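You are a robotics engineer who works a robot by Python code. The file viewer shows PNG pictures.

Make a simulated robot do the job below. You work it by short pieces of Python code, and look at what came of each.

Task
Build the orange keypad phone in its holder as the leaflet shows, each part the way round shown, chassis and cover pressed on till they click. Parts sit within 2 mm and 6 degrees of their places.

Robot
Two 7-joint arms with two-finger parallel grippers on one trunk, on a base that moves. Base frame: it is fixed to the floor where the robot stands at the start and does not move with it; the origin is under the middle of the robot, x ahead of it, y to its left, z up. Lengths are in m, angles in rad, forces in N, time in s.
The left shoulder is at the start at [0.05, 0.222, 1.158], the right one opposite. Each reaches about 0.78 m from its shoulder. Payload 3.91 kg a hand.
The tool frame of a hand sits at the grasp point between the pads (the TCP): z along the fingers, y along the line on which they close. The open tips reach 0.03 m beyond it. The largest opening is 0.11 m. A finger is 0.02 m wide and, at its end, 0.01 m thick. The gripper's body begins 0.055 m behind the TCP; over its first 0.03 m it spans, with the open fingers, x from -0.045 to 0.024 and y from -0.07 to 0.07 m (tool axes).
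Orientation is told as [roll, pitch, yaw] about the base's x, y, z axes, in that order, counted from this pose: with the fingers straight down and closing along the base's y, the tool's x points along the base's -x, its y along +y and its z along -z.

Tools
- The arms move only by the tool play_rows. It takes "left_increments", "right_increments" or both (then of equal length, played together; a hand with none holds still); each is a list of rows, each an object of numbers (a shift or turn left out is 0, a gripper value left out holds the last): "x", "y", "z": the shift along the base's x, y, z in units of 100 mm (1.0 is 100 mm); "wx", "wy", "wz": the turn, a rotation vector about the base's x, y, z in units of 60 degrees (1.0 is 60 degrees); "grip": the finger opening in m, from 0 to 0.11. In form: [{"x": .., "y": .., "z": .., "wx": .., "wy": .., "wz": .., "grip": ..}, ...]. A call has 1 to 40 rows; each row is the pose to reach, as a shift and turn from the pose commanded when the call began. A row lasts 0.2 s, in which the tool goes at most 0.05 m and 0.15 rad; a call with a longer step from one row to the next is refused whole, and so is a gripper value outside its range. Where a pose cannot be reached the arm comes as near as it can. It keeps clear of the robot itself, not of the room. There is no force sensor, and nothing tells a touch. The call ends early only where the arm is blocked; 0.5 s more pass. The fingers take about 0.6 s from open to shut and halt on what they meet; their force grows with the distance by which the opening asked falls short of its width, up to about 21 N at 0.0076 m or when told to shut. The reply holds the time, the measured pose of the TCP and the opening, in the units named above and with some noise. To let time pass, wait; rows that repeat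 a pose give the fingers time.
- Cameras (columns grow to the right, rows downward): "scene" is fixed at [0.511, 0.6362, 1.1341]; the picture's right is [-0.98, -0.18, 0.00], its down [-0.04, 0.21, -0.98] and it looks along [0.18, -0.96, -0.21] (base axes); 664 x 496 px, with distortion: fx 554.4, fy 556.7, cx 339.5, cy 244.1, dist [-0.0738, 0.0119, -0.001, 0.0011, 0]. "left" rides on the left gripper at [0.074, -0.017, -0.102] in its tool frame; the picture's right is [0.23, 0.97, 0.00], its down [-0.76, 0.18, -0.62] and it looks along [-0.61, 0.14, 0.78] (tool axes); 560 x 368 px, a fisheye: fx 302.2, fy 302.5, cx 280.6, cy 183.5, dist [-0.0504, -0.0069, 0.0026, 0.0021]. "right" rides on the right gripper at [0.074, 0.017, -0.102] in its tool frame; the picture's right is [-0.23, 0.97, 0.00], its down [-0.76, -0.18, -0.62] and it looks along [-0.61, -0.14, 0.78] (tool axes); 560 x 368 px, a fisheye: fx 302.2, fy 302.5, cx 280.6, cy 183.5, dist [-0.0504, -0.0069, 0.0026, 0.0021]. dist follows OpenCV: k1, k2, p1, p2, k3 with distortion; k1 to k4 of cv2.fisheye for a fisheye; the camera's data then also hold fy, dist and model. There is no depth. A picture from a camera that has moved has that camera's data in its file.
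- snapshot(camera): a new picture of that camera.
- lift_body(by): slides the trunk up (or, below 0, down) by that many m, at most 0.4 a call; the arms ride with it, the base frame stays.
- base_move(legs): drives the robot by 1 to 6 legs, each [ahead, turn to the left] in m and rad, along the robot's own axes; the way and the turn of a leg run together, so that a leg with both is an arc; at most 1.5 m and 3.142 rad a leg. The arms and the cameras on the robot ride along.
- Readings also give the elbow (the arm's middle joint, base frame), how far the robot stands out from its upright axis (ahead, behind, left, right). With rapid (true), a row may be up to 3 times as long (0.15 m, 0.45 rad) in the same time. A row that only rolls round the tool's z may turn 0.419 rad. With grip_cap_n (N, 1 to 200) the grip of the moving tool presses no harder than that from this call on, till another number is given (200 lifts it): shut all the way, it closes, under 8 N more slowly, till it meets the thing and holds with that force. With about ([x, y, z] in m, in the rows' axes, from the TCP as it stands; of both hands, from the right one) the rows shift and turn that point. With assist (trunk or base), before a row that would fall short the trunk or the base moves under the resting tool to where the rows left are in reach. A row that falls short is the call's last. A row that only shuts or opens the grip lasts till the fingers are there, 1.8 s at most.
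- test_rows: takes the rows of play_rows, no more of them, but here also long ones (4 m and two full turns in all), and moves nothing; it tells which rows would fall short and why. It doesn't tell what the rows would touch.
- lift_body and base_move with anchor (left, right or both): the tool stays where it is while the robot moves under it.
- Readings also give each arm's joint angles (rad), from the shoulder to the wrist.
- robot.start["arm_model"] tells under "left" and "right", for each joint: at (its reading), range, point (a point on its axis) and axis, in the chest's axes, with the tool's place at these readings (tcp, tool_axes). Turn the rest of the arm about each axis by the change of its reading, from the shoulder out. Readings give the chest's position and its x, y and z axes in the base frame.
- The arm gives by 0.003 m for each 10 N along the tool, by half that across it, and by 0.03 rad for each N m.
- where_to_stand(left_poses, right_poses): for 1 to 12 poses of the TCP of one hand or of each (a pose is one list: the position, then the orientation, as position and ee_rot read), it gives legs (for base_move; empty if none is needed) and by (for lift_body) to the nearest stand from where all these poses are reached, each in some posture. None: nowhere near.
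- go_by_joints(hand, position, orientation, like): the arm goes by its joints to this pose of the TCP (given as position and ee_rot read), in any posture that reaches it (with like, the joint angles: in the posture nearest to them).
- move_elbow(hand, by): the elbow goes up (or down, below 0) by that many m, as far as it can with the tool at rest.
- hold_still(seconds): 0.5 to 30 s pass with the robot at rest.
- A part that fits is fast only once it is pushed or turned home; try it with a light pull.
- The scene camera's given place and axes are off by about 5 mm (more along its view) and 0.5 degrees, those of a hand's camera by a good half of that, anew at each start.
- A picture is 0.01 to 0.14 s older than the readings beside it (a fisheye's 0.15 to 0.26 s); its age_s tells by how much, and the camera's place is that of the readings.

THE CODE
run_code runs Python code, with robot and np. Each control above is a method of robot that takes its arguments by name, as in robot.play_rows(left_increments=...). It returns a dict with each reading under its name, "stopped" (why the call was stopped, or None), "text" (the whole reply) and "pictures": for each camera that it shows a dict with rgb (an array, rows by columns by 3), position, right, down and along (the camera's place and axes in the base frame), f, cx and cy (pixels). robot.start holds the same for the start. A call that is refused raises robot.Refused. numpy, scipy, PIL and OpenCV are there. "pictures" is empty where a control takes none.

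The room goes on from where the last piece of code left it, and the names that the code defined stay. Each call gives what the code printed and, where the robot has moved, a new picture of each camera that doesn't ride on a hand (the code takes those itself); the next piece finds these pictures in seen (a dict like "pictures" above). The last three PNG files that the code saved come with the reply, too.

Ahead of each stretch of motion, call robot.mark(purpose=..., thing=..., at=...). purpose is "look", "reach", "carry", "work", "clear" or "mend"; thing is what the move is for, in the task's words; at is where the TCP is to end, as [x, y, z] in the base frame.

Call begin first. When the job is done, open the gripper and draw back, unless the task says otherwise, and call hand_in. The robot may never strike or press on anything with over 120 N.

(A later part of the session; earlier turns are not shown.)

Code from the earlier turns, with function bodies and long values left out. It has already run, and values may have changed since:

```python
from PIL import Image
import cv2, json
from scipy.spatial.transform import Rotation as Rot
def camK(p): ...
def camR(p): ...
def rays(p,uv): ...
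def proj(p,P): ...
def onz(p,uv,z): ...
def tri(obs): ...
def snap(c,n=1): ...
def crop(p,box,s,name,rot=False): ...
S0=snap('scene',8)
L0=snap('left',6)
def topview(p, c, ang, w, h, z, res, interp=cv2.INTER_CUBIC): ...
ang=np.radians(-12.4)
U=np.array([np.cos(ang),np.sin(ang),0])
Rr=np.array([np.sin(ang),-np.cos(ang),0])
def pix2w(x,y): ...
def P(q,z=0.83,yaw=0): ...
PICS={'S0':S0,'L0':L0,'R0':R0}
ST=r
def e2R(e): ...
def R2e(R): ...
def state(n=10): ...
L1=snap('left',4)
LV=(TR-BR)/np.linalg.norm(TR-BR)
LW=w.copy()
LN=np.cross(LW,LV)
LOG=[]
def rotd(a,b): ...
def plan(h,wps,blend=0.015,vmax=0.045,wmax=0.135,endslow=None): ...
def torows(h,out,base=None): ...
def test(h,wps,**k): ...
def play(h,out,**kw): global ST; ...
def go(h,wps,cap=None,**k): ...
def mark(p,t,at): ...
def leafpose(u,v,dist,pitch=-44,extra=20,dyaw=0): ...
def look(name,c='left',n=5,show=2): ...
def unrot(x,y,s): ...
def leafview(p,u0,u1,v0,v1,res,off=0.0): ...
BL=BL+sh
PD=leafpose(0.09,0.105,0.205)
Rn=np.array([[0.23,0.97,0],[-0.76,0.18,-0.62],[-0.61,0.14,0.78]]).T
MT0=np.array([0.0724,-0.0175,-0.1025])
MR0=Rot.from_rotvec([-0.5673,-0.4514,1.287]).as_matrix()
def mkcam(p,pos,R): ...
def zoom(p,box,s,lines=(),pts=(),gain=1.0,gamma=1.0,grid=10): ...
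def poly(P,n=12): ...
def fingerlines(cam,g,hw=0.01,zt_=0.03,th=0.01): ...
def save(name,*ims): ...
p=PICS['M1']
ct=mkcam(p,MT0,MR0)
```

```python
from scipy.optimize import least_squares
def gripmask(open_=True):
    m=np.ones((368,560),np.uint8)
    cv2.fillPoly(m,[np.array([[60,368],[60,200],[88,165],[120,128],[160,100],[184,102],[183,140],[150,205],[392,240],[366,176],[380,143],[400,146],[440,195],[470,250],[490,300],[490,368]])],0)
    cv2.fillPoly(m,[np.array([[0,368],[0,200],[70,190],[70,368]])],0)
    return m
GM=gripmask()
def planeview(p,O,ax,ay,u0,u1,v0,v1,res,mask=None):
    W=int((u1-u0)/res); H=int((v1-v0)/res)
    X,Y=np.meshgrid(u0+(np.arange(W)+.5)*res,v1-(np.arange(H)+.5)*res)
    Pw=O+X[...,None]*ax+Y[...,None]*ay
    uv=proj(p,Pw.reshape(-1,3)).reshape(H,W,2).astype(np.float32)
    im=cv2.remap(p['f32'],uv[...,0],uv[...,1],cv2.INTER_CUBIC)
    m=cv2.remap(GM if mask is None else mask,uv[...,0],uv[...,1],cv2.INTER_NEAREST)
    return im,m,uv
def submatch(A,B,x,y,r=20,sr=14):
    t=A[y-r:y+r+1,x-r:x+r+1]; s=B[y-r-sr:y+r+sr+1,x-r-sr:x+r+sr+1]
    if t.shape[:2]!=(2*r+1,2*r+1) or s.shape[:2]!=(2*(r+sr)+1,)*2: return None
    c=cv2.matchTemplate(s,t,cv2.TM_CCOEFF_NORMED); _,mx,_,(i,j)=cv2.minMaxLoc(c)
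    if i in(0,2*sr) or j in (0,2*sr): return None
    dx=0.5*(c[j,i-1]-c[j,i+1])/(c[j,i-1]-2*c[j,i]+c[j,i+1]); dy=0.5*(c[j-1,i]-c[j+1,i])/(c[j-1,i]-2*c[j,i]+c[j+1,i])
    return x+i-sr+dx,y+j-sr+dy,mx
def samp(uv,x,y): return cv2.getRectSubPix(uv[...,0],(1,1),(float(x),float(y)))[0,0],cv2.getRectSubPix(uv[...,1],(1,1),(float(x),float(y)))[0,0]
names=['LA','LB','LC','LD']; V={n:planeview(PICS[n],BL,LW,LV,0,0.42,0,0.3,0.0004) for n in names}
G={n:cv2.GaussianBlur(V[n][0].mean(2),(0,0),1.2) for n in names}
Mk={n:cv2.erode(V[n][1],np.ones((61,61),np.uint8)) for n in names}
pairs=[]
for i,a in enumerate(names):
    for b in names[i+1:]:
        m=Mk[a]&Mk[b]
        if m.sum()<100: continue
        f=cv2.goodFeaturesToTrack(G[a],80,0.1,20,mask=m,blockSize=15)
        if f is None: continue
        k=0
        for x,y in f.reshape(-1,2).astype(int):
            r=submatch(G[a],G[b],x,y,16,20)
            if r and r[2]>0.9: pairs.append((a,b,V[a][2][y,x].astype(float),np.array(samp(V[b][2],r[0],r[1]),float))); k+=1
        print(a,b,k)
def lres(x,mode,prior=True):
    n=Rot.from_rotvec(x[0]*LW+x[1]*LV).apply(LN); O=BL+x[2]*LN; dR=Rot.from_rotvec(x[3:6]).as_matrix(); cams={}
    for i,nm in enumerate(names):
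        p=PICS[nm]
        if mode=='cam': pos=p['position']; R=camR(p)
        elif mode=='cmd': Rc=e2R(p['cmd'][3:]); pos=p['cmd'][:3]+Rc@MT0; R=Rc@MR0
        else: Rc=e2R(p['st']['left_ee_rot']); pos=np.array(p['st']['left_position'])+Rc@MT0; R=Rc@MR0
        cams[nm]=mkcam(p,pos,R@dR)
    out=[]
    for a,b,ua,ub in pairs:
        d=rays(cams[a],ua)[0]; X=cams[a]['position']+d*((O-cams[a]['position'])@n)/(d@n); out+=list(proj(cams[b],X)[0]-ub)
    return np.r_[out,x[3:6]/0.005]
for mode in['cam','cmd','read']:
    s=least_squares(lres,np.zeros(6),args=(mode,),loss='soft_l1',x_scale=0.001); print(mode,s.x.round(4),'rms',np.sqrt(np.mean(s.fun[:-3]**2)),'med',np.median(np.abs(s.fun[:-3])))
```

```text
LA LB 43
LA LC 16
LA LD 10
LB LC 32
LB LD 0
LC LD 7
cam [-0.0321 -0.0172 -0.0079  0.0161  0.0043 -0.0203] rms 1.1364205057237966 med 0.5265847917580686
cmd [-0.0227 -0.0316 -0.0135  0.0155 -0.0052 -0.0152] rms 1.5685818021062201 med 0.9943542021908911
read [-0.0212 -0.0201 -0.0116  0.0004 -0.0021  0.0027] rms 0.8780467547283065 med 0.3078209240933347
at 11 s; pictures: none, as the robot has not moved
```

```python
save('a.png',zoom(PICS['M1'],(255,0,345,110),9,gain=1.3,gamma=0.8),zoom(PICS['L1'],(420,0,490,75),9,gain=1.3,gamma=0.8))
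crop(S0,(325,300,425,350),14,'b.png')
for l in LOG: print(l['r']['right_position'],l['r']['right_ee_rot'],l['r']['chest position'])
```

```text
[0.1496, -0.5147, 1.1299] [0.002, -0.001, -0.993] [0.212, -0.1162, 1.1572]
[0.149, -0.5141, 1.13] [0.002, -0.001, -0.993] [0.2123, -0.1157, 1.1612]
[0.149, -0.5139, 1.1299] [0.0, -0.001, -0.993] [0.2123, -0.1157, 1.1613]
[0.149, -0.514, 1.1299] [0.002, -0.001, -0.993] [0.2123, -0.1157, 1.1613]
[0.149, -0.514, 1.1299] [0.0, -0.001, -0.993] [0.2127, -0.1159, 1.1561]
at 11 s; pictures: a.png, b.png
```

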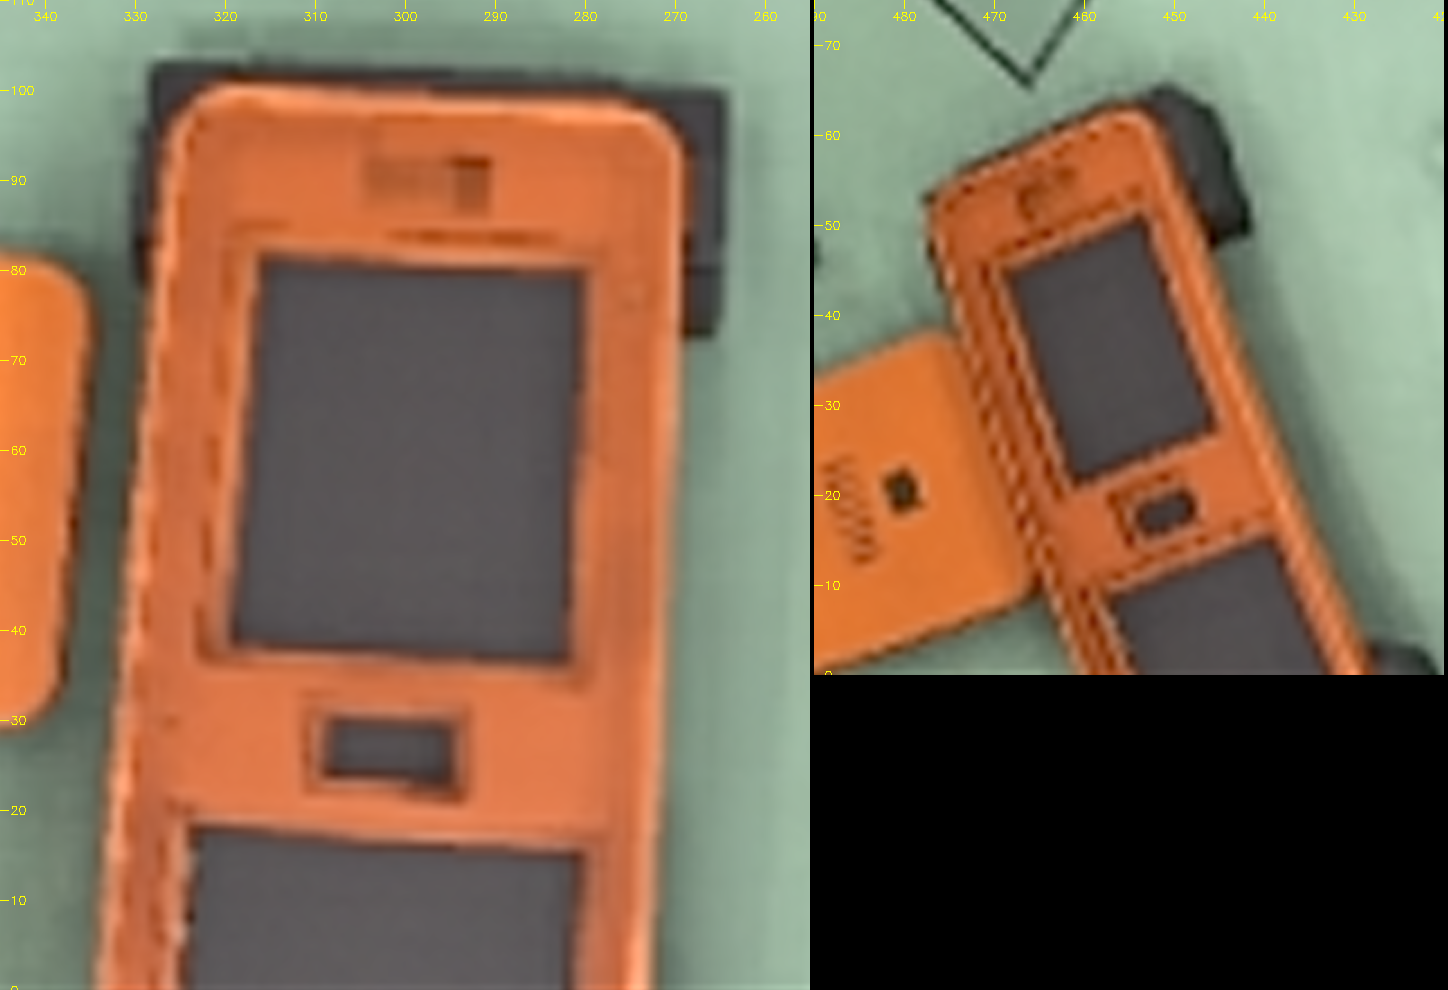

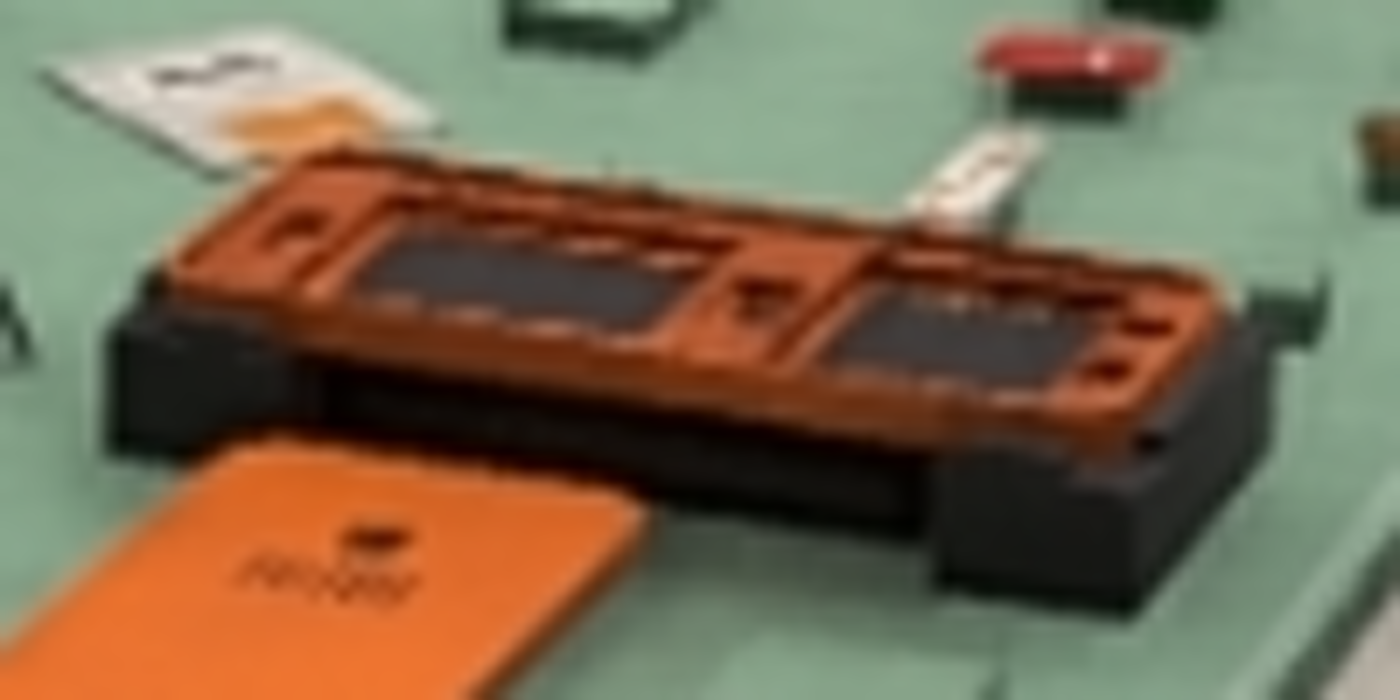

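```python
def W(a,b,z=0):  # mat frame (a right, b away from robot) -> base
    return np.array([0.68,-0.25,0])+a*Rr+b*U+[0,0,z]
def toM(P):
    d=np.asarray(P,float)-[0.68,-0.25,0]; return np.stack([d@Rr,d@U,d[...,2]],-1)
def pose(P,yawm): return np.r_[P[:3],0,0,ang+np.radians(yawm)]
H=pose(W(-0.127,0.056,0.862),17)
mark('reach','navigation key',H)
r=go('left',[(np.r_[H[:2]+[0.03,0.01],0.895,0,-0.1,H[5]],0.05),(H,0.034)],blend=0.03)
p=look('N1',show=2.5)
```

```text
t=13.0 n=8 err mm [-0.9 -1.9 -0.2] rot [ 0.001 -0.001  0.003] gap 0.0341 q [1.386, 1.604, -1.752, 1.93, -1.7, 1.227, -1.716] stopped=None
at 13 s; pictures: scene, N1.png
```

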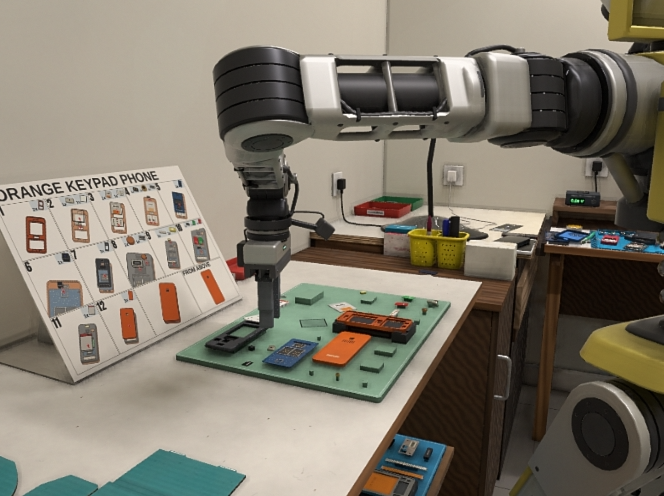

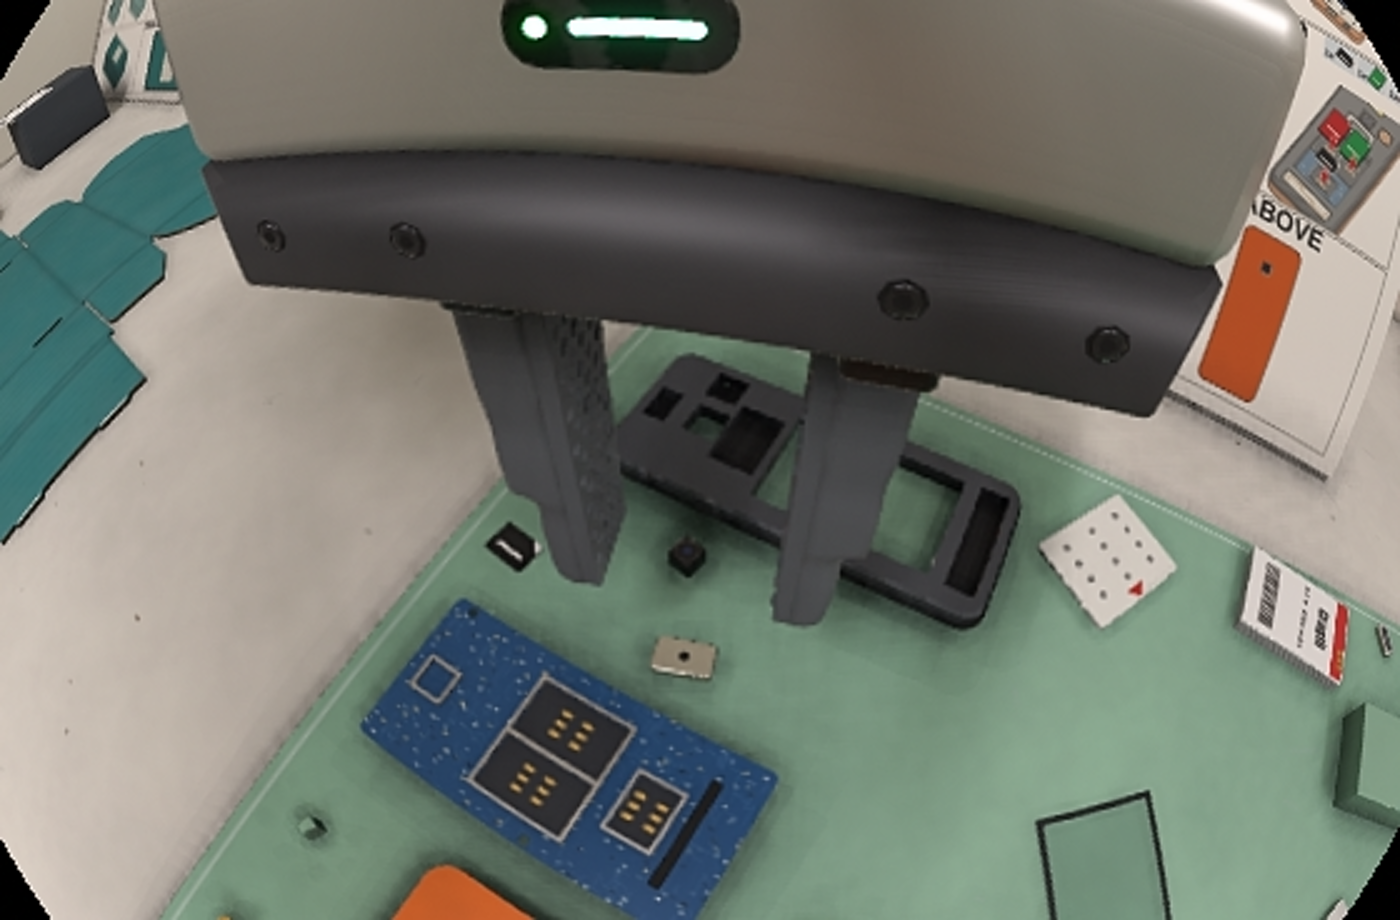

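```python
L0['st']=dict(robot.start); L1['st']={'left_position':[0.4846,-0.4607,1.0956],'left_ee_rot':[-0.002,0.001,-0.994],'left_finger_gap':0.11}
MT=MT0.copy(); MR=MR0.copy(); CORR={}
def toolpose(n):
    st=PICS[n]['st']; p=np.array(st['left_position'],float); R=e2R(st['left_ee_rot'])
    if n in CORR: p=p+CORR[n][:3]; R=Rot.from_rotvec(CORR[n][3:]).as_matrix()@R
    return p,R
def cam(n):
    p,R=toolpose(n); return mkcam(PICS[n],p+R@MT,R@MR)
def maskfor(n,held=0.0):
    g=PICS[n]['st']['left_finger_gap']; ct=mkcam(PICS[n],MT,MR); m=np.ones((368,560),np.uint8)
    cv2.fillPoly(m,[np.array([[60,368],[66,255],[88,192],[100,195],[250,222],[465,248],[484,305],[495,368]])],0)
    for s in(-1,1):
        for (z0,z1,t) in[(0.012,0.033,0.012),(-0.055,0.015,0.021)]:
            Pp=[[x,s*(g/2+d),z] for x in(-.013,.012) for d in(-0.002,t) for z in(z0,z1)]
            cv2.fillConvexPoly(m,cv2.convexHull(proj(ct,Pp).astype(np.int32)),0)
    if held:
        Pp=[[x,y,z] for x in(-held,held) for y in(-g/2-.002,g/2+.002) for z in(0.02,0.036)]
        cv2.fillConvexPoly(m,cv2.convexHull(proj(ct,Pp).astype(np.int32)),0)
    yy,xx=np.mgrid[:368,:560]; m[np.hypot(xx-280.6,yy-183.5)>290]=0; m[:2]=0; m[:,:2]=0; m[:,-2:]=0
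    return m
MASK={}
def patch(c,X,r,res,ax=None,ay=None,mask=None):
    ax=Rr if ax is None else ax; ay=U if ay is None else ay
    g=np.arange(-r,r+1)*res; A,B=np.meshgrid(g,-g)
    uv=proj(c,(X+A[...,None]*ax+B[...,None]*ay).reshape(-1,3)).reshape(2*r+1,2*r+1,2).astype(np.float32)
    im=cv2.remap(c['f32'],uv[...,0],uv[...,1],cv2.INTER_CUBIC)
    ok=True if mask is None else cv2.remap(mask,uv[...,0],uv[...,1],cv2.INTER_NEAREST).min()>0
    return im,ok
def pxsize(c,X): 
    uv=proj(c,[X,X+0.001*Rr,X+0.001*U]); return 0.001/np.linalg.svd((uv[1:]-uv[0]))[1].min()
def matchpt(ca,cb,X,mb,r=14,sr=12,res=0.0004,ax=None,ay=None,ma=None):
    ax=Rr if ax is None else ax; ay=U if ay is None else ay
    t,ok=patch(ca,X,r+4,res,ax,ay,ma)
    if not ok: return None
    s,_=patch(cb,X,r+sr+4,res,ax,ay)
    sa,sb=pxsize(ca,X)/res*0.6,pxsize(cb,X)/res*0.6; sm=max(sa,sb)*1.15
    t=cv2.GaussianBlur(t,(0,0),np.sqrt(sm**2-sa**2))[4:-4,4:-4]; s=cv2.GaussianBlur(s,(0,0),np.sqrt(sm**2-sb**2))[4:-4,4:-4]
    c=cv2.matchTemplate(s,t,cv2.TM_CCOEFF_NORMED); _,mx,_,(i,j)=cv2.minMaxLoc(c)
    if i in(0,2*sr) or j in(0,2*sr): return None
    H=np.array([[c[j,i-1]-2*c[j,i]+c[j,i+1],(c[j+1,i+1]-c[j+1,i-1]-c[j-1,i+1]+c[j-1,i-1])/4],[0,c[j-1,i]-2*c[j,i]+c[j+1,i]]]); H[1,0]=H[0,1]
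    ev=np.linalg.eigvalsh(-H)
    if ev[0]<0.15*ev[1]: return None
    d=-np.linalg.solve(H,[(c[j,i+1]-c[j,i-1])/2,(c[j+1,i]-c[j-1,i])/2])
    Xb=X+(i-sr+d[0])*res*ax-(j-sr+d[1])*res*ay
    if not patch(cb,Xb,r,res,ax,ay,mb)[1]: return None
    return proj(cb,Xb)[0],mx
for n in['M1','N1','L1','L0','LA','LB','LC','LD']: MASK[n]=maskfor(n)
def seeds(n,z,res=0.0004,N=150):
    c=cam(n); im,m,uv=planeview(c,W(0,0,z),Rr,U,-0.215,0.215,-0.17,0.18,res,MASK[n])
    g=cv2.GaussianBlur(im.mean(2),(0,0),1.5)
    f=cv2.goodFeaturesToTrack(g,N,0.01,16,mask=cv2.erode(m,np.ones((37,37),np.uint8)),blockSize=13).reshape(-1,2).astype(int)
    return [uv[y,x].astype(float) for x,y in f]
TR_=[]
for ref in['M1']:
    ca=cam(ref)
    for uv in seeds(ref,0.797):
        obs={ref:uv}
        for n in['N1','L1','L0']:
            best=None
            for z in(0.793,0.803,0.813):
                m=matchpt(ca,cam(n),onz(ca,uv,z)[0],MASK[n],sr=16)
                if m and (best is None or m[1]>best[1]): best=m
            if best and best[1]>0.9: obs[n]=best[0]
        if len(obs)>1: TR_.append(dict(ref=ref,obs=obs,X=tri([(cam(n),u) for n,u in obs.items()])[0]))
print(len(TR_),{n:sum(n in t['obs'] for t in TR_) for n in['N1','L1','L0']})
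save('a.png',zoom(PICS['N1'],(215,105,265,175),13,gain=1.8),zoom(PICS['N1'],(300,120,350,190),13,gain=1.8))
```

```text
75 {'N1': 39, 'L1': 27, 'L0': 20}
at 13 s; pictures: a.png
```

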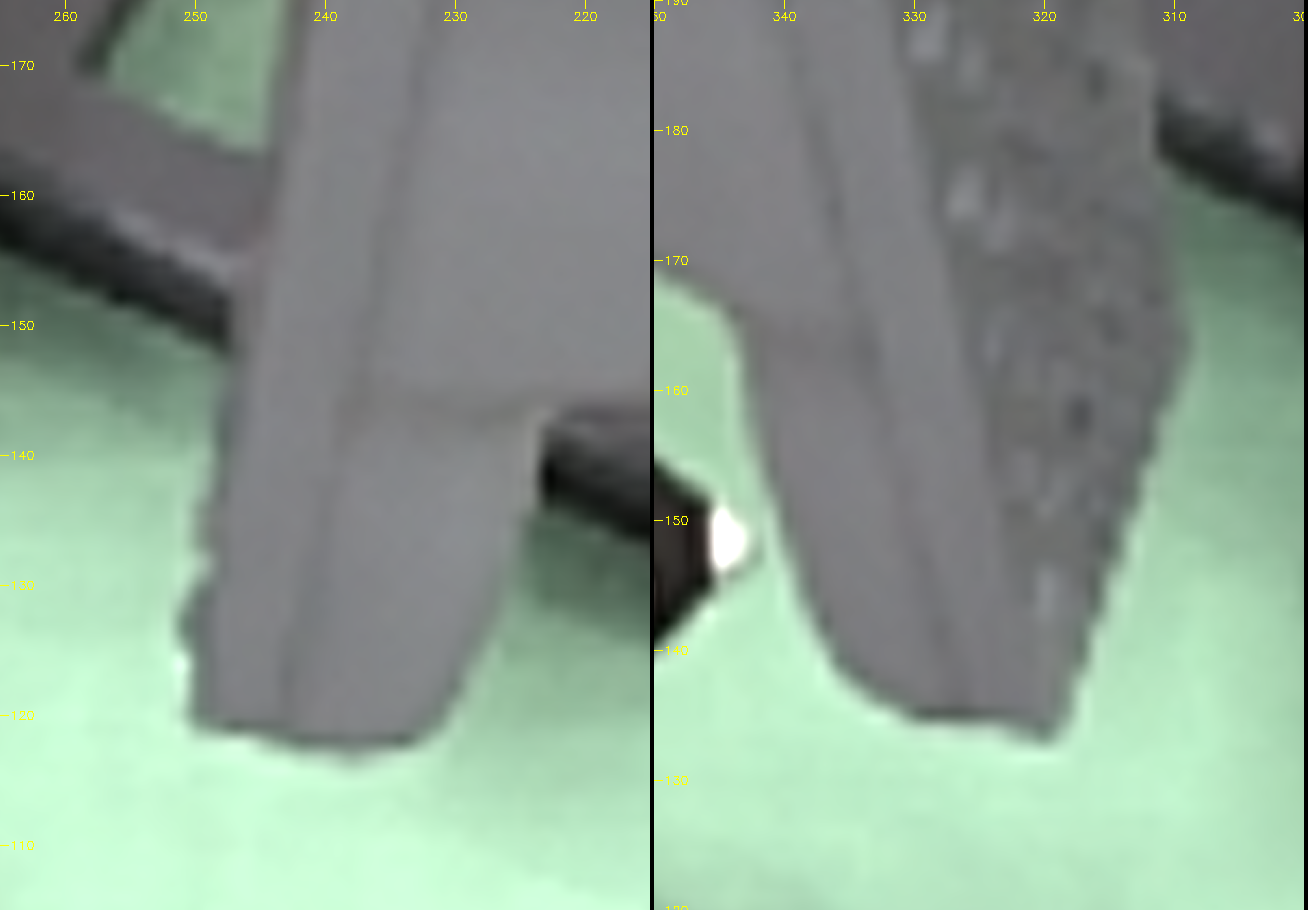

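```python
from scipy.sparse import lil_matrix
FOBS=[(0.11,-1,1,(178.3,107.8)),(0.11,1,1,(383.6,148.3)),(0.11,-1,-1,(177.0,138.3)),(0.11,1,-1,(371.2,175.0)),
      (0.034,-1,1,(250.2,119.6)),(0.034,1,1,(318.7,132.8)),(0.034,1,-1,(308.6,163.5))]
for a,b,ua,ub in pairs:
    TR_.append(dict(ref=a,obs={a:ua,b:ub},X=tri([(cam(a),ua),(cam(b),ub)])[0],leaf=True))
FG=np.array([0.0,0.009,0.03,0.0,0.0])  # xc, halfwidth, ztip, yc, gap offset
def BA(tracks,fingers=True,sp=0.0003,sr=0.001,fprior=(0.0003,0.002,0.0005,0.0002,0.0007),apply=True,verbose=True):
    global MT,MR,FG
    names=sorted({n for t in tracks for n in t['obs']}); nv=len(names); ni={n:i for i,n in enumerate(names)}
    O={n:(np.array([k for k,t in enumerate(tracks) if n in t['obs']]),np.array([t['obs'][n] for t in tracks if n in t['obs']])) for n in names}
    base={n:(np.array(PICS[n]['st']['left_position'],float),e2R(PICS[n]['st']['left_ee_rot'])) for n in names}
    X0=np.array([t['X'] for t in tracks]); o=11+6*nv
    def cams(x):
        mt=MT0+x[:3]; mr=MR0@Rot.from_rotvec(x[3:6]).as_matrix(); C={}
        for n in names:
            d=x[11+6*ni[n]:17+6*ni[n]]; p=base[n][0]+d[:3]; R=Rot.from_rotvec(d[3:]).as_matrix()@base[n][1]
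            C[n]=mkcam(PICS[n],p+R@mt,R@mr)
        return mt,mr,C
    F0=np.array([0,0.009,0.03,0,0])
    def res(x):
        mt,mr,C=cams(x); X=X0+x[o:].reshape(-1,3); out=[]
        for n in names:
            e=(proj(C[n],X[O[n][0]])-O[n][1])/0.25; r=np.linalg.norm(e,axis=1,keepdims=True)+1e-9
            out.append((e*np.sqrt(4*np.log1p(r**2/4))/r).ravel())
        f=F0+x[6:11]; ct=mkcam(PICS['M1'],mt,mr)
        Pf=[[f[0]+sx*f[1],f[3]+sy*(g+f[4])/2,f[2]] for g,sy,sx,_ in FOBS]
        out.append(((proj(ct,Pf)-[q[3] for q in FOBS])/0.4).ravel()*(1 if fingers else 1e-3))
        out+=[x[:3]/0.003,x[3:6]/0.005,x[6:11]/np.array(fprior),(x[11:o].reshape(-1,6)/np.array([sp]*3+[sr]*3)).ravel()]
        return np.concatenate(out)
    N=o+3*len(tracks); x0=np.zeros(N); x0[:3]=MT-MT0; x0[3:6]=Rot.from_matrix(MR0.T@MR).as_rotvec(); x0[6:11]=FG-F0
    for n in names:
        if n in CORR: x0[11+6*ni[n]:17+6*ni[n]]=CORR[n]
    M=len(res(x0)); S=lil_matrix((M,N),dtype=int); k=0
    for n in names:
        for t in O[n][0]:
            S[k:k+2,:6]=1; S[k:k+2,11+6*ni[n]:17+6*ni[n]]=1; S[k:k+2,o+3*t:o+3*t+3]=1; k+=2
    S[k:k+2*len(FOBS),:11]=1; k+=2*len(FOBS)
    for i in range(o): S[k+i,i]=1
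    from scipy.optimize._numdiff import approx_derivative,group_columns
    import scipy.sparse as sps, scipy.sparse.linalg as spl
    S=S.tocsr(); grp=group_columns(S); x=x0; lam=1e-4; c0=np.sum(res(x)**2)
    for it in range(40):
        J=approx_derivative(res,x,method='2-point',abs_step=1e-7,sparsity=(S,grp)); r=res(x); Hh=(J.T@J).tocsc()
        for tr in range(8):
            dx=-spl.spsolve(Hh+lam*sps.diags(Hh.diagonal()+1e2),J.T@r); c1=np.sum(res(x+dx)**2)
            if c1<c0: break
            lam*=8
        if c1>=c0: break
        x=x+dx; lam=max(lam/5,1e-9); done=c0-c1<0.01; c0=c1
        if done: break
    mt,mr,C=cams(x); X=X0+x[o:].reshape(-1,3)
    lu=spl.splu((Hh+sps.diags(np.full(N,1e2))).tocsc()); sd=np.sqrt(np.diag(lu.solve(np.eye(N)[:,:11])[:11]))
    if verbose:
        print('cost',round(c0,1),'of',M-N,'mount',(mt*1000).round(2),'rot',x[3:6].round(4),'finger',((F0+x[6:11])*1000).round(2)); print(' sd',(sd*1000).round(2))
        for n in (names if verbose is True else verbose):
            e=np.linalg.norm(proj(C[n],X[O[n][0]])-O[n][1],axis=1); print(' ',n,len(e),'med px',np.median(e).round(2),'corr',(x[11+6*ni[n]:17+6*ni[n]]*1000).round(2))
        print(' finger res',(res(x)[k-2*len(FOBS):k]*0.4).round(1))
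    if apply:
        MT,MR,FG=mt,mr,F0+x[6:11]
        for n in names: CORR[n]=x[11+6*ni[n]:17+6*ni[n]].copy()
        for t,q in zip(tracks,X): t['X']=q
BA(TR_,fingers=False,apply=False)
BA(TR_)
```

```text
cost 201.4 of 219 mount [ 73.16 -19.87 -97.47] rot [0.004  0.0018 0.0071] finger [-0.  9. 30. -0. -0.]
 sd [1.02 1.02 2.23 1.65 1.24 1.36 0.3  2.   0.5  0.2  0.7 ]
  L0 20 med px 0.22 corr [-0.3  -0.16 -0.24  0.4   1.45 -1.11]
  L1 27 med px 0.14 corr [ 0.29  0.05 -0.06 -0.21 -0.37  0.41]
  LA 69 med px 0.05 corr [ 0.33  0.32 -0.4  -0.61 -0.02  0.8 ]
  LB 75 med px 0.04 corr [-0.06  0.25 -0.47 -0.43 -0.36 -0.63]
  LC 55 med px 0.05 corr [-0.83 -0.68 -0.06  1.7   0.61 -0.09]
  LD 17 med px 0.07 corr [ 0.56  0.11  0.93 -1.74 -1.    1.17]
  M1 75 med px 0.07 corr [-0.56 -0.28  0.09 -0.85  0.88 -0.48]
  N1 39 med px 0.04 corr [ 0.58  0.39  0.21  0.5  -0.37 -0.36]
 finger res [-0. -0.  0.  0. -0.  0.  0.  0.  0.  0.  0.  0.  0.  0.]
cost 244.3 of 219 mount [  76.91  -18.32 -104.49] rot [ 0.0037 -0.0001  0.005 ] finger [-0.26  9.38 30.31 -0.04  0.84]
 sd [0.46 0.28 0.69 1.36 1.06 0.84 0.29 0.1  0.49 0.19 0.31]
  L0 20 med px 0.2 corr [-0.09 -0.   -0.25  0.97  0.74  0.1 ]
  L1 27 med px 0.15 corr [ 0.3  -0.11 -0.08 -0.7  -0.45  0.05]
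  LA 69 med px 0.05 corr [ 0.32  0.35 -0.4  -0.46 -0.06  0.64]
  LB 75 med px 0.04 corr [-0.09  0.31 -0.33 -0.25 -0.45 -0.57]
  LC 55 med px 0.05 corr [-0.83 -0.7  -0.03  1.75  0.58 -0.01]
  LD 17 med px 0.06 corr [ 0.6   0.04  0.76 -1.63 -0.73  1.21]
  M1 75 med px 0.06 corr [-0.95 -0.33 -0.16 -1.13  2.   -0.9 ]
  N1 39 med px 0.03 corr [ 0.74  0.45  0.49  0.17 -0.5   0.19]
 finger res [-0.2 -0.5  0.1  0.3 -0.7  0.3 -0.1  0.3  1.  -0.1 -0.1  0.4  0.  -0.9]
at 13 s; pictures: none, as the robot has not moved
```

```python
BA(TR_,sp=0.0005,sr=0.0015)
for t in TR_:
    if 'N1' in t['obs'] and not t.get('leaf'): print(np.round(toM(t['X'])*1000,1),list(t['obs']),end=' ; ')
def tv(c,a,b,z,w,h=None,s=10,lines=(),gain=1.0,gamma=1.0,grid=5,rot=0,O=None,ax=None,ay=None):
    """top view in mat mm at height z(mm); s px per mm"""
    h=w if h is None else h; Wd=int(w*s); Hd=int(h*s)
    O=W(0,0,0) if O is None else O; ax=Rr if ax is None else ax; ay=U if ay is None else ay
    A,B=np.meshgrid(a-w/2+np.arange(Wd)/s,b+h/2-np.arange(Hd)/s)
    Pw=O+A[...,None]*ax/1000+B[...,None]*ay/1000+np.array([0,0,z/1000])
    uv=proj(c,Pw.reshape(-1,3)).reshape(Hd,Wd,2).astype(np.float32)
    im=cv2.remap(c['f32'],uv[...,0],uv[...,1],cv2.INTER_CUBIC)
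    im=np.clip(255*(np.clip(im*gain,0,255)/255)**gamma,0,255).astype(np.uint8).copy()
    for Pl,col in lines:   # Pl: Nx3 in the same mm frame
        Pl=np.asarray(Pl,float); Pw=O+Pl[:,:1]*ax/1000+Pl[:,1:2]*ay/1000+Pl[:,2:]*np.array([0,0,.001])
        d=Pw-c['position']; Q=c['position']+d*((O[2]+z/1000-c['position'][2])/d[:,2])[:,None]-O
        q=np.c_[(Q@ax*1000-a+w/2)*s,(b+h/2-Q@ay*1000)*s]
        cv2.polylines(im,[np.round(q*16).astype(np.int32)],False,col,1,cv2.LINE_AA,4)
    if grid:
        for x in range(int(np.ceil((a-w/2)/grid))*grid,int(a+w/2)+1,grid):
            X=int(round((x-a+w/2)*s)); cv2.line(im,(X,0),(X,8),(255,255,0),1); cv2.putText(im,str(x),(X-14,20),0,0.38,(255,255,0),1)
        for y in range(int(np.ceil((b-h/2)/grid))*grid,int(b+h/2)+1,grid):
            Y=int(round((b+h/2-y)*s)); cv2.line(im,(0,Y),(8,Y),(255,255,0),1); cv2.putText(im,str(y),(10,Y+4),0,0.38,(255,255,0),1)
    return im
save('a.png',tv(cam('N1'),-127,56,796,40,s=17),tv(cam('M1'),-127,56,796,40,s=17))
crop(S0,(235,335,290,372),20,'b.png')
```

```text
cost 183.7 of 219 mount [  77.18  -18.32 -104.86] rot [ 0.0035 -0.0005  0.0057] finger [-0.18  9.4  30.2  -0.05  0.98]
 sd [0.5  0.33 0.72 1.86 1.45 1.11 0.29 0.1  0.49 0.2  0.32]
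  L0 20 med px 0.21 corr [-0.08 -0.27 -0.47  0.68  0.96  0.4 ]
  L1 27 med px 0.11 corr [ 0.24 -0.16 -0.18 -0.99  0.16  0.58]
  LA 69 med px 0.03 corr [ 0.58  0.62 -0.71 -0.31 -0.22  0.38]
  LB 75 med px 0.03 corr [-0.5   0.17 -0.51  0.3  -0.85 -0.5 ]
  LC 55 med px 0.04 corr [-1.09 -0.87  0.33  1.25  1.14  0.69]
  LD 17 med px 0.05 corr [ 1.01  0.09  0.89 -1.55 -0.74  1.38]
  M1 75 med px 0.07 corr [-1.4  -0.5   0.23 -1.38  1.76 -1.15]
  N1 39 med px 0.04 corr [ 1.23  0.93  0.42  0.85 -0.39 -0.65]
 finger res [-0.2 -0.4  0.   0.2 -0.6  0.4 -0.2  0.3  0.9 -0.1 -0.1  0.4  0.1 -0.9]
[ 69.4 134.2 792. ] ['M1', 'N1'] ; [-22.7  52.5 787.7] ['M1', 'N1'] ; [  4.5  70.6 787.7] ['M1', 'N1'] ; [ 26.4 138.9 792.3] ['M1', 'N1'] ; [-15.6 133.2 789.4] ['M1', 'N1'] ; [-118.7   17.9  795.1] ['M1', 'N1'] ; [-109.1    7.   794.8] ['M1', 'N1', 'L1'] ; [-128.    11.5  795.5] ['M1', 'N1'] ; [-109.    17.3  795.1] ['M1', 'N1', 'L1'] ; [-152.    -3.4  795.3] ['M1', 'N1'] ; [-152.    10.7  794.9] ['M1', 'N1'] ; [-21.7 136.2 789.8] ['M1', 'N1'] ; [-42.8 135.  790.1] ['M1', 'N1'] ; [-34.4 141.1 805.6] ['M1', 'N1'] ; [-127.4   -3.   795.3] ['M1', 'N1'] ; [-117.6   10.4  795.2] ['M1', 'N1'] ; [-150.8   25.9  794.7] ['M1', 'N1', 'L1', 'L0'] ; [-173.4   15.8  794.9] ['M1', 'N1'] ; [-129.5   25.9  795.4] ['M1', 'N1'] ; [-33.3 128.8 790. ] ['M1', 'N1'] ; [-26.1 116.3 789.5] ['M1', 'N1'] ; [-136.6    6.1  794.8] ['M1', 'N1'] ; [-173.1    7.   795.1] ['M1', 'N1'] ; [-180.2   15.8  794.7] ['M1', 'N1'] ; [-27.1 132.2 797.7] ['M1', 'N1'] ; [-142.8   24.5  794.5] ['M1', 'N1'] ; [-186.1   -9.8  792.8] ['M1', 'N1'] ; [-50.1 132.3 790.6] ['M1', 'N1'] ; [ -4.4 147.8 788.8] ['M1', 'N1'] ; [-136.3   16.9  795.2] ['M1', 'N1'] ; [-142.3    1.1  795. ] ['M1', 'N1'] ; [-74.3  99.8 800.9] ['M1', 'N1', 'L1'] ; [-143.2   16.4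  794.5] ['M1', 'N1'] ; [-74.1 132.8 801.5] ['M1', 'N1', 'L1'] ; [-186.    34.   791.7] ['M1', 'N1', 'L0'] ; [-64.1  93.9 796. ] ['M1', 'N1', 'L1'] ; [-153.7   18.2  795.4] ['M1', 'N1'] ; [-158.    28.8  794.2] ['M1', 'N1'] ; [-168.9   30.   794.5] ['M1', 'N1'] ;
at 13 s; pictures: a.png, b.png
```

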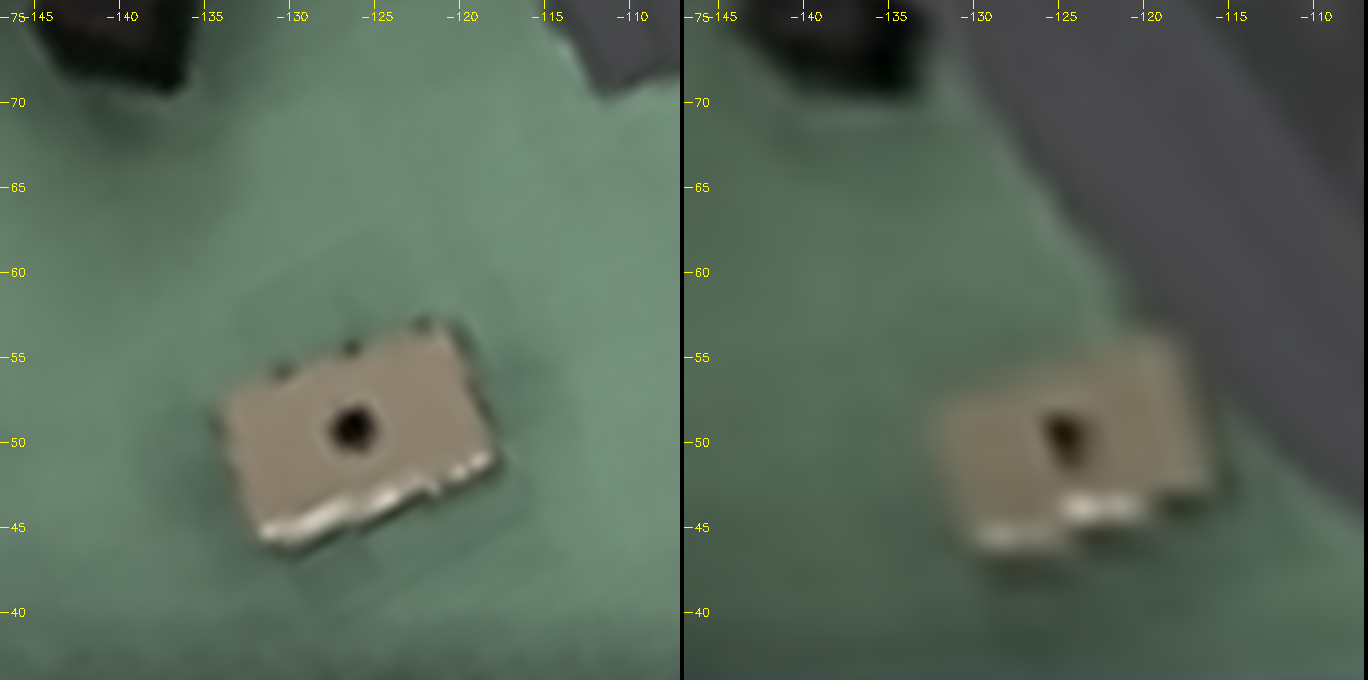

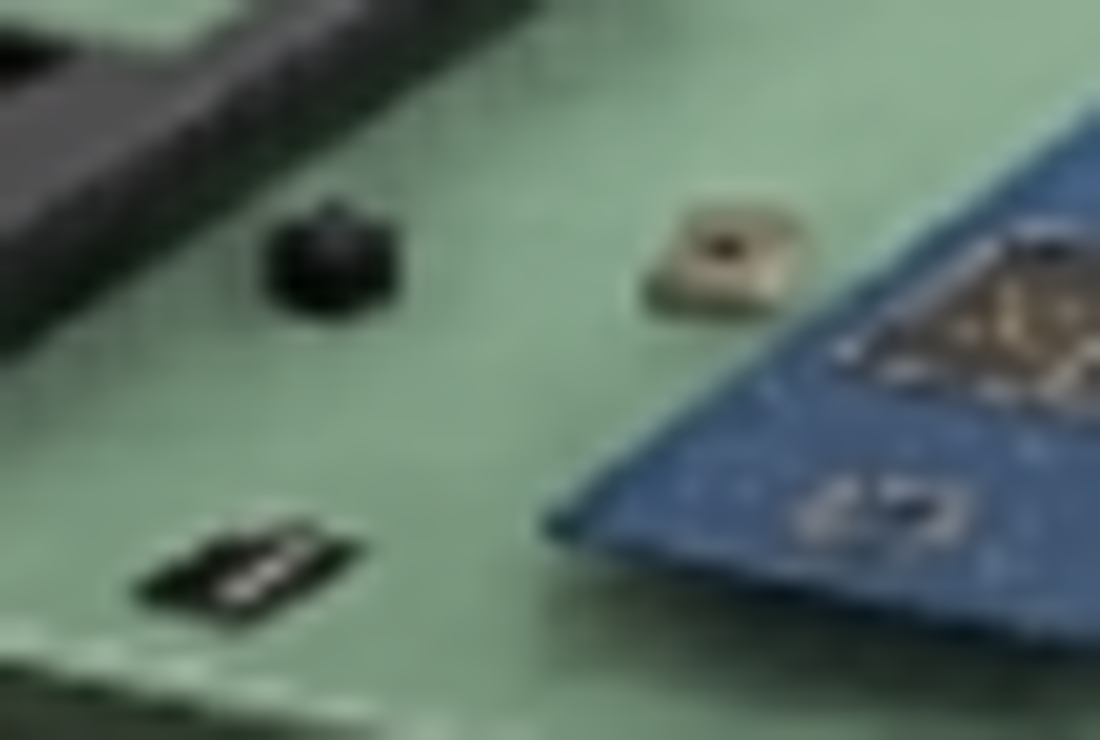

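```python
p=snap('left',5); print(p['position'],PICS['N1']['position'],np.abs(p['f32']-PICS['N1']['f32']).mean(), p['age_s'])
ST0={n:dict(PICS[n]['st']) for n in MASK}
def setsrc(mode):
    for n in ST0:
        p=PICS[n]; st=dict(ST0[n])
        if mode=='cam' or (mode=='cmd' and p.get('cmd') is None):
            R=camR(p)@MR0.T; st['left_position']=p['position']-R@MT0; st['left_ee_rot']=R2e(R)
        elif mode=='cmd': st['left_position']=p['cmd'][:3]+[-0.0005,-0.0013,-0.0003]; st['left_ee_rot']=p['cmd'][3:]
        p['st']=st
for mode in['cam','cmd','read']:
    setsrc(mode); print(mode); BA(TR_,sp=0.0005,sr=0.0015,apply=False)
```

```text
[ 0.6913 -0.1636  0.9652] [ 0.6913 -0.1636  0.9652] 6.572695 0.189
cam
cost 239.1 of 219 mount [  76.84  -18.07 -104.83] rot [ 0.0047 -0.0008  0.003 ] finger [-0.28  9.38 30.17  0.02  0.9 ]
 sd [0.51 0.33 0.72 1.9  1.45 1.12 0.29 0.1  0.49 0.2  0.32]
  L0 20 med px 0.22 corr [-0.06 -0.11 -0.63  1.68  1.09  0.75]
  L1 27 med px 0.11 corr [ 0.56 -0.25 -0.03 -0.98 -0.95 -0.12]
  LA 69 med px 0.03 corr [ 0.77  0.04  1.39 -0.95 -0.61  0.18]
  LB 75 med px 0.03 corr [-1.09 -0.15 -1.64 -1.73 -0.19 -0.7 ]
  LC 55 med px 0.05 corr [-0.84  0.09 -0.87  0.95  2.28  1.83]
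  LD 17 med px 0.04 corr [ 1.15  0.02  1.13 -1.93 -0.83  1.68]
  M1 75 med px 0.07 corr [-1.31 -1.24 -0.02 -2.8   2.19 -2.05]
  N1 39 med px 0.04 corr [ 0.81  1.6   0.68  1.18 -0.31 -0.78]
 finger res [-0.2 -0.7  0.   0.5 -0.7  0.1 -0.2  0.5  1.  -0.2 -0.2  0.4 -0.  -0.9]
cmd
cost 220.2 of 219 mount [  76.77  -17.91 -104.89] rot [ 0.006  -0.0019  0.0035] finger [-0.24  9.38 30.23 -0.02  0.9 ]
 sd [0.5  0.33 0.72 1.88 1.45 1.11 0.29 0.1  0.49 0.2  0.32]
  L0 20 med px 0.2 corr [-0.05 -0.08 -0.71  1.87  1.32  0.97]
  L1 27 med px 0.1 corr [ 0.41 -0.5  -0.11 -1.91 -0.61 -0.13]
  LA 69 med px 0.03 corr [ 0.55  0.66  0.57 -1.43 -0.28  0.48]
  LB 75 med px 0.03 corr [-0.74 -0.15 -2.03 -1.27 -0.19 -0.79]
  LC 55 med px 0.04 corr [-0.66 -0.73  0.15  2.01  1.22  0.58]
  LD 17 med px 0.03 corr [ 0.85  0.22  1.31 -2.04 -0.95  1.45]
  M1 75 med px 0.07 corr [-1.58 -0.31 -0.01 -1.02  2.82 -2.54]
  N1 39 med px 0.03 corr [ 1.23  0.89  0.84  0.38 -0.52  0.59]
 finger res [-0.1 -0.6  0.1  0.5 -0.6  0.2 -0.2  0.5  0.9 -0.2 -0.2  0.4 -0.  -0.9]
read
cost 183.7 of 219 mount [  77.18  -18.32 -104.86] rot [ 0.0035 -0.0005  0.0057] finger [-0.18  9.4  30.2  -0.05  0.98]
 sd [0.5  0.33 0.72 1.86 1.45 1.11 0.29 0.1  0.49 0.2  0.32]
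  L0 20 med px 0.21 corr [-0.08 -0.27 -0.47  0.68  0.96  0.4 ]
  L1 27 med px 0.11 corr [ 0.24 -0.16 -0.18 -0.99  0.17  0.58]
  LA 69 med px 0.03 corr [ 0.58  0.62 -0.71 -0.31 -0.23  0.38]
  LB 75 med px 0.03 corr [-0.5   0.17 -0.51  0.31 -0.85 -0.5 ]
  LC 55 med px 0.04 corr [-1.09 -0.87  0.33  1.25  1.14  0.7 ]
  LD 17 med px 0.05 corr [ 1.02  0.09  0.89 -1.55 -0.74  1.38]
  M1 75 med px 0.07 corr [-1.4  -0.5   0.23 -1.38  1.76 -1.15]
  N1 39 med px 0.04 corr [ 1.23  0.93  0.42  0.85 -0.39 -0.65]
 finger res [-0.2 -0.4  0.   0.2 -0.6  0.4 -0.2  0.3  0.9 -0.1 -0.1  0.4  0.1 -0.9]
at 13 s; pictures: none, as the robot has not moved
```

```python
def shift(a,b,box):
    x0,y0,x1,y1=box; A=cv2.GaussianBlur(a.mean(2),(0,0),0.8)[y0:y1,x0:x1]; B=cv2.GaussianBlur(b.mean(2),(0,0),0.8)[y0:y1,x0:x1]
    w=np.eye(2,3,dtype=np.float32); cc,w=cv2.findTransformECC(A,B,w,cv2.MOTION_TRANSLATION); return np.round(w[:,2],2),round(cc,4)
print(p['f32'].mean((0,1)),PICS['N1']['f32'].mean((0,1)))
for box in[(250,10,400,110),(80,110,150,175),(225,112,256,150)]: print(shift(PICS['N1']['f32'],p['f32'],box))
for i in range(4):
    q=snap('left',1); print(q['f32'].mean().round(2),q['age_s'],shift(p['f32'],q['f32'],(250,10,400,110)),np.std(q['f32']-p['f32']).round(2))
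print({k:v for k,v in seen['scene'].items() if k!='rgb'})
```

```text
[106.604965 110.76699  102.0133  ] [113.19509 117.56714 108.33449]
(array([-0.,  0.], dtype=float32), 1.0)
(array([-0., -0.], dtype=float32), 1.0)
(array([0.  , 0.01], dtype=float32), 1.0)
103.98 0.189 (array([-0.,  0.], dtype=float32), 0.9999) 1.28
113.3 0.189 (array([-0., -0.], dtype=float32), 1.0) 2.81
107.55 0.189 (array([-0., -0.], dtype=float32), 1.0) 0.94
105.66 0.189 (array([0., 0.], dtype=float32), 0.9999) 0.9
{'position': array([0.511 , 0.6362, 1.1341]), 'right': array([-0.9835, -0.1807,  0.    ]), 'down': array([-0.038 ,  0.207 , -0.9776]), 'along': array([ 0.1767, -0.9615, -0.2105]), 'f': 554.4, 'cx': 339.5, 'cy': 244.1, 'fy': 556.7, 'dist': array([-0.0738,  0.0119, -0.001 ,  0.0011,  0.    ]), 'model': 'radial', 'age_s': 0.116}
at 13 s; pictures: none, as the robot has not moved
```

```python
def Wm(a,b,z): return W(a/1000,b/1000,z/1000)
def rect(a,b,z,w,h,yaw=0,n=1):
    c,s=np.cos(np.radians(yaw)),np.sin(np.radians(yaw)); q=np.array([[-1,-1],[1,-1],[1,1],[-1,1],[-1,-1]])*[w/2,h/2]
    return np.c_[a+q[:,0]*c-q[:,1]*s,b+q[:,0]*s+q[:,1]*c,np.full(5,z)]
def trim(obs):   # obs: list of (view,(a,b,z)) as read in top views
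    X,e=tri([(cam(n),proj(cam(n),Wm(*q))[0]) for n,q in obs]); return np.round(toM(X)*1000,1),e
print(trim([('N1',(-126.3,50.8,796)),('M1',(-124.7,50.3,796))]))
L=[(rect(-127.6,52.6,790.7,14,9,20),(255,0,0)),(rect(-127.6,52.6,787,14,9,20),(0,0,255))]
save('a.png',tv(cam('N1'),-127,50,790.7,44,s=16,lines=L),tv(cam('M1'),-127,50,790.7,44,s=16,lines=L))
save('b.png',tv(cam('N1'),-130,30,795,130,110,s=9,grid=10))
```

```text
(array([-127.5,   52.6,  791.1]), [array([ 0., -0.]), array([-0.,  0.])])
at 13 s; pictures: a.png, b.png
```

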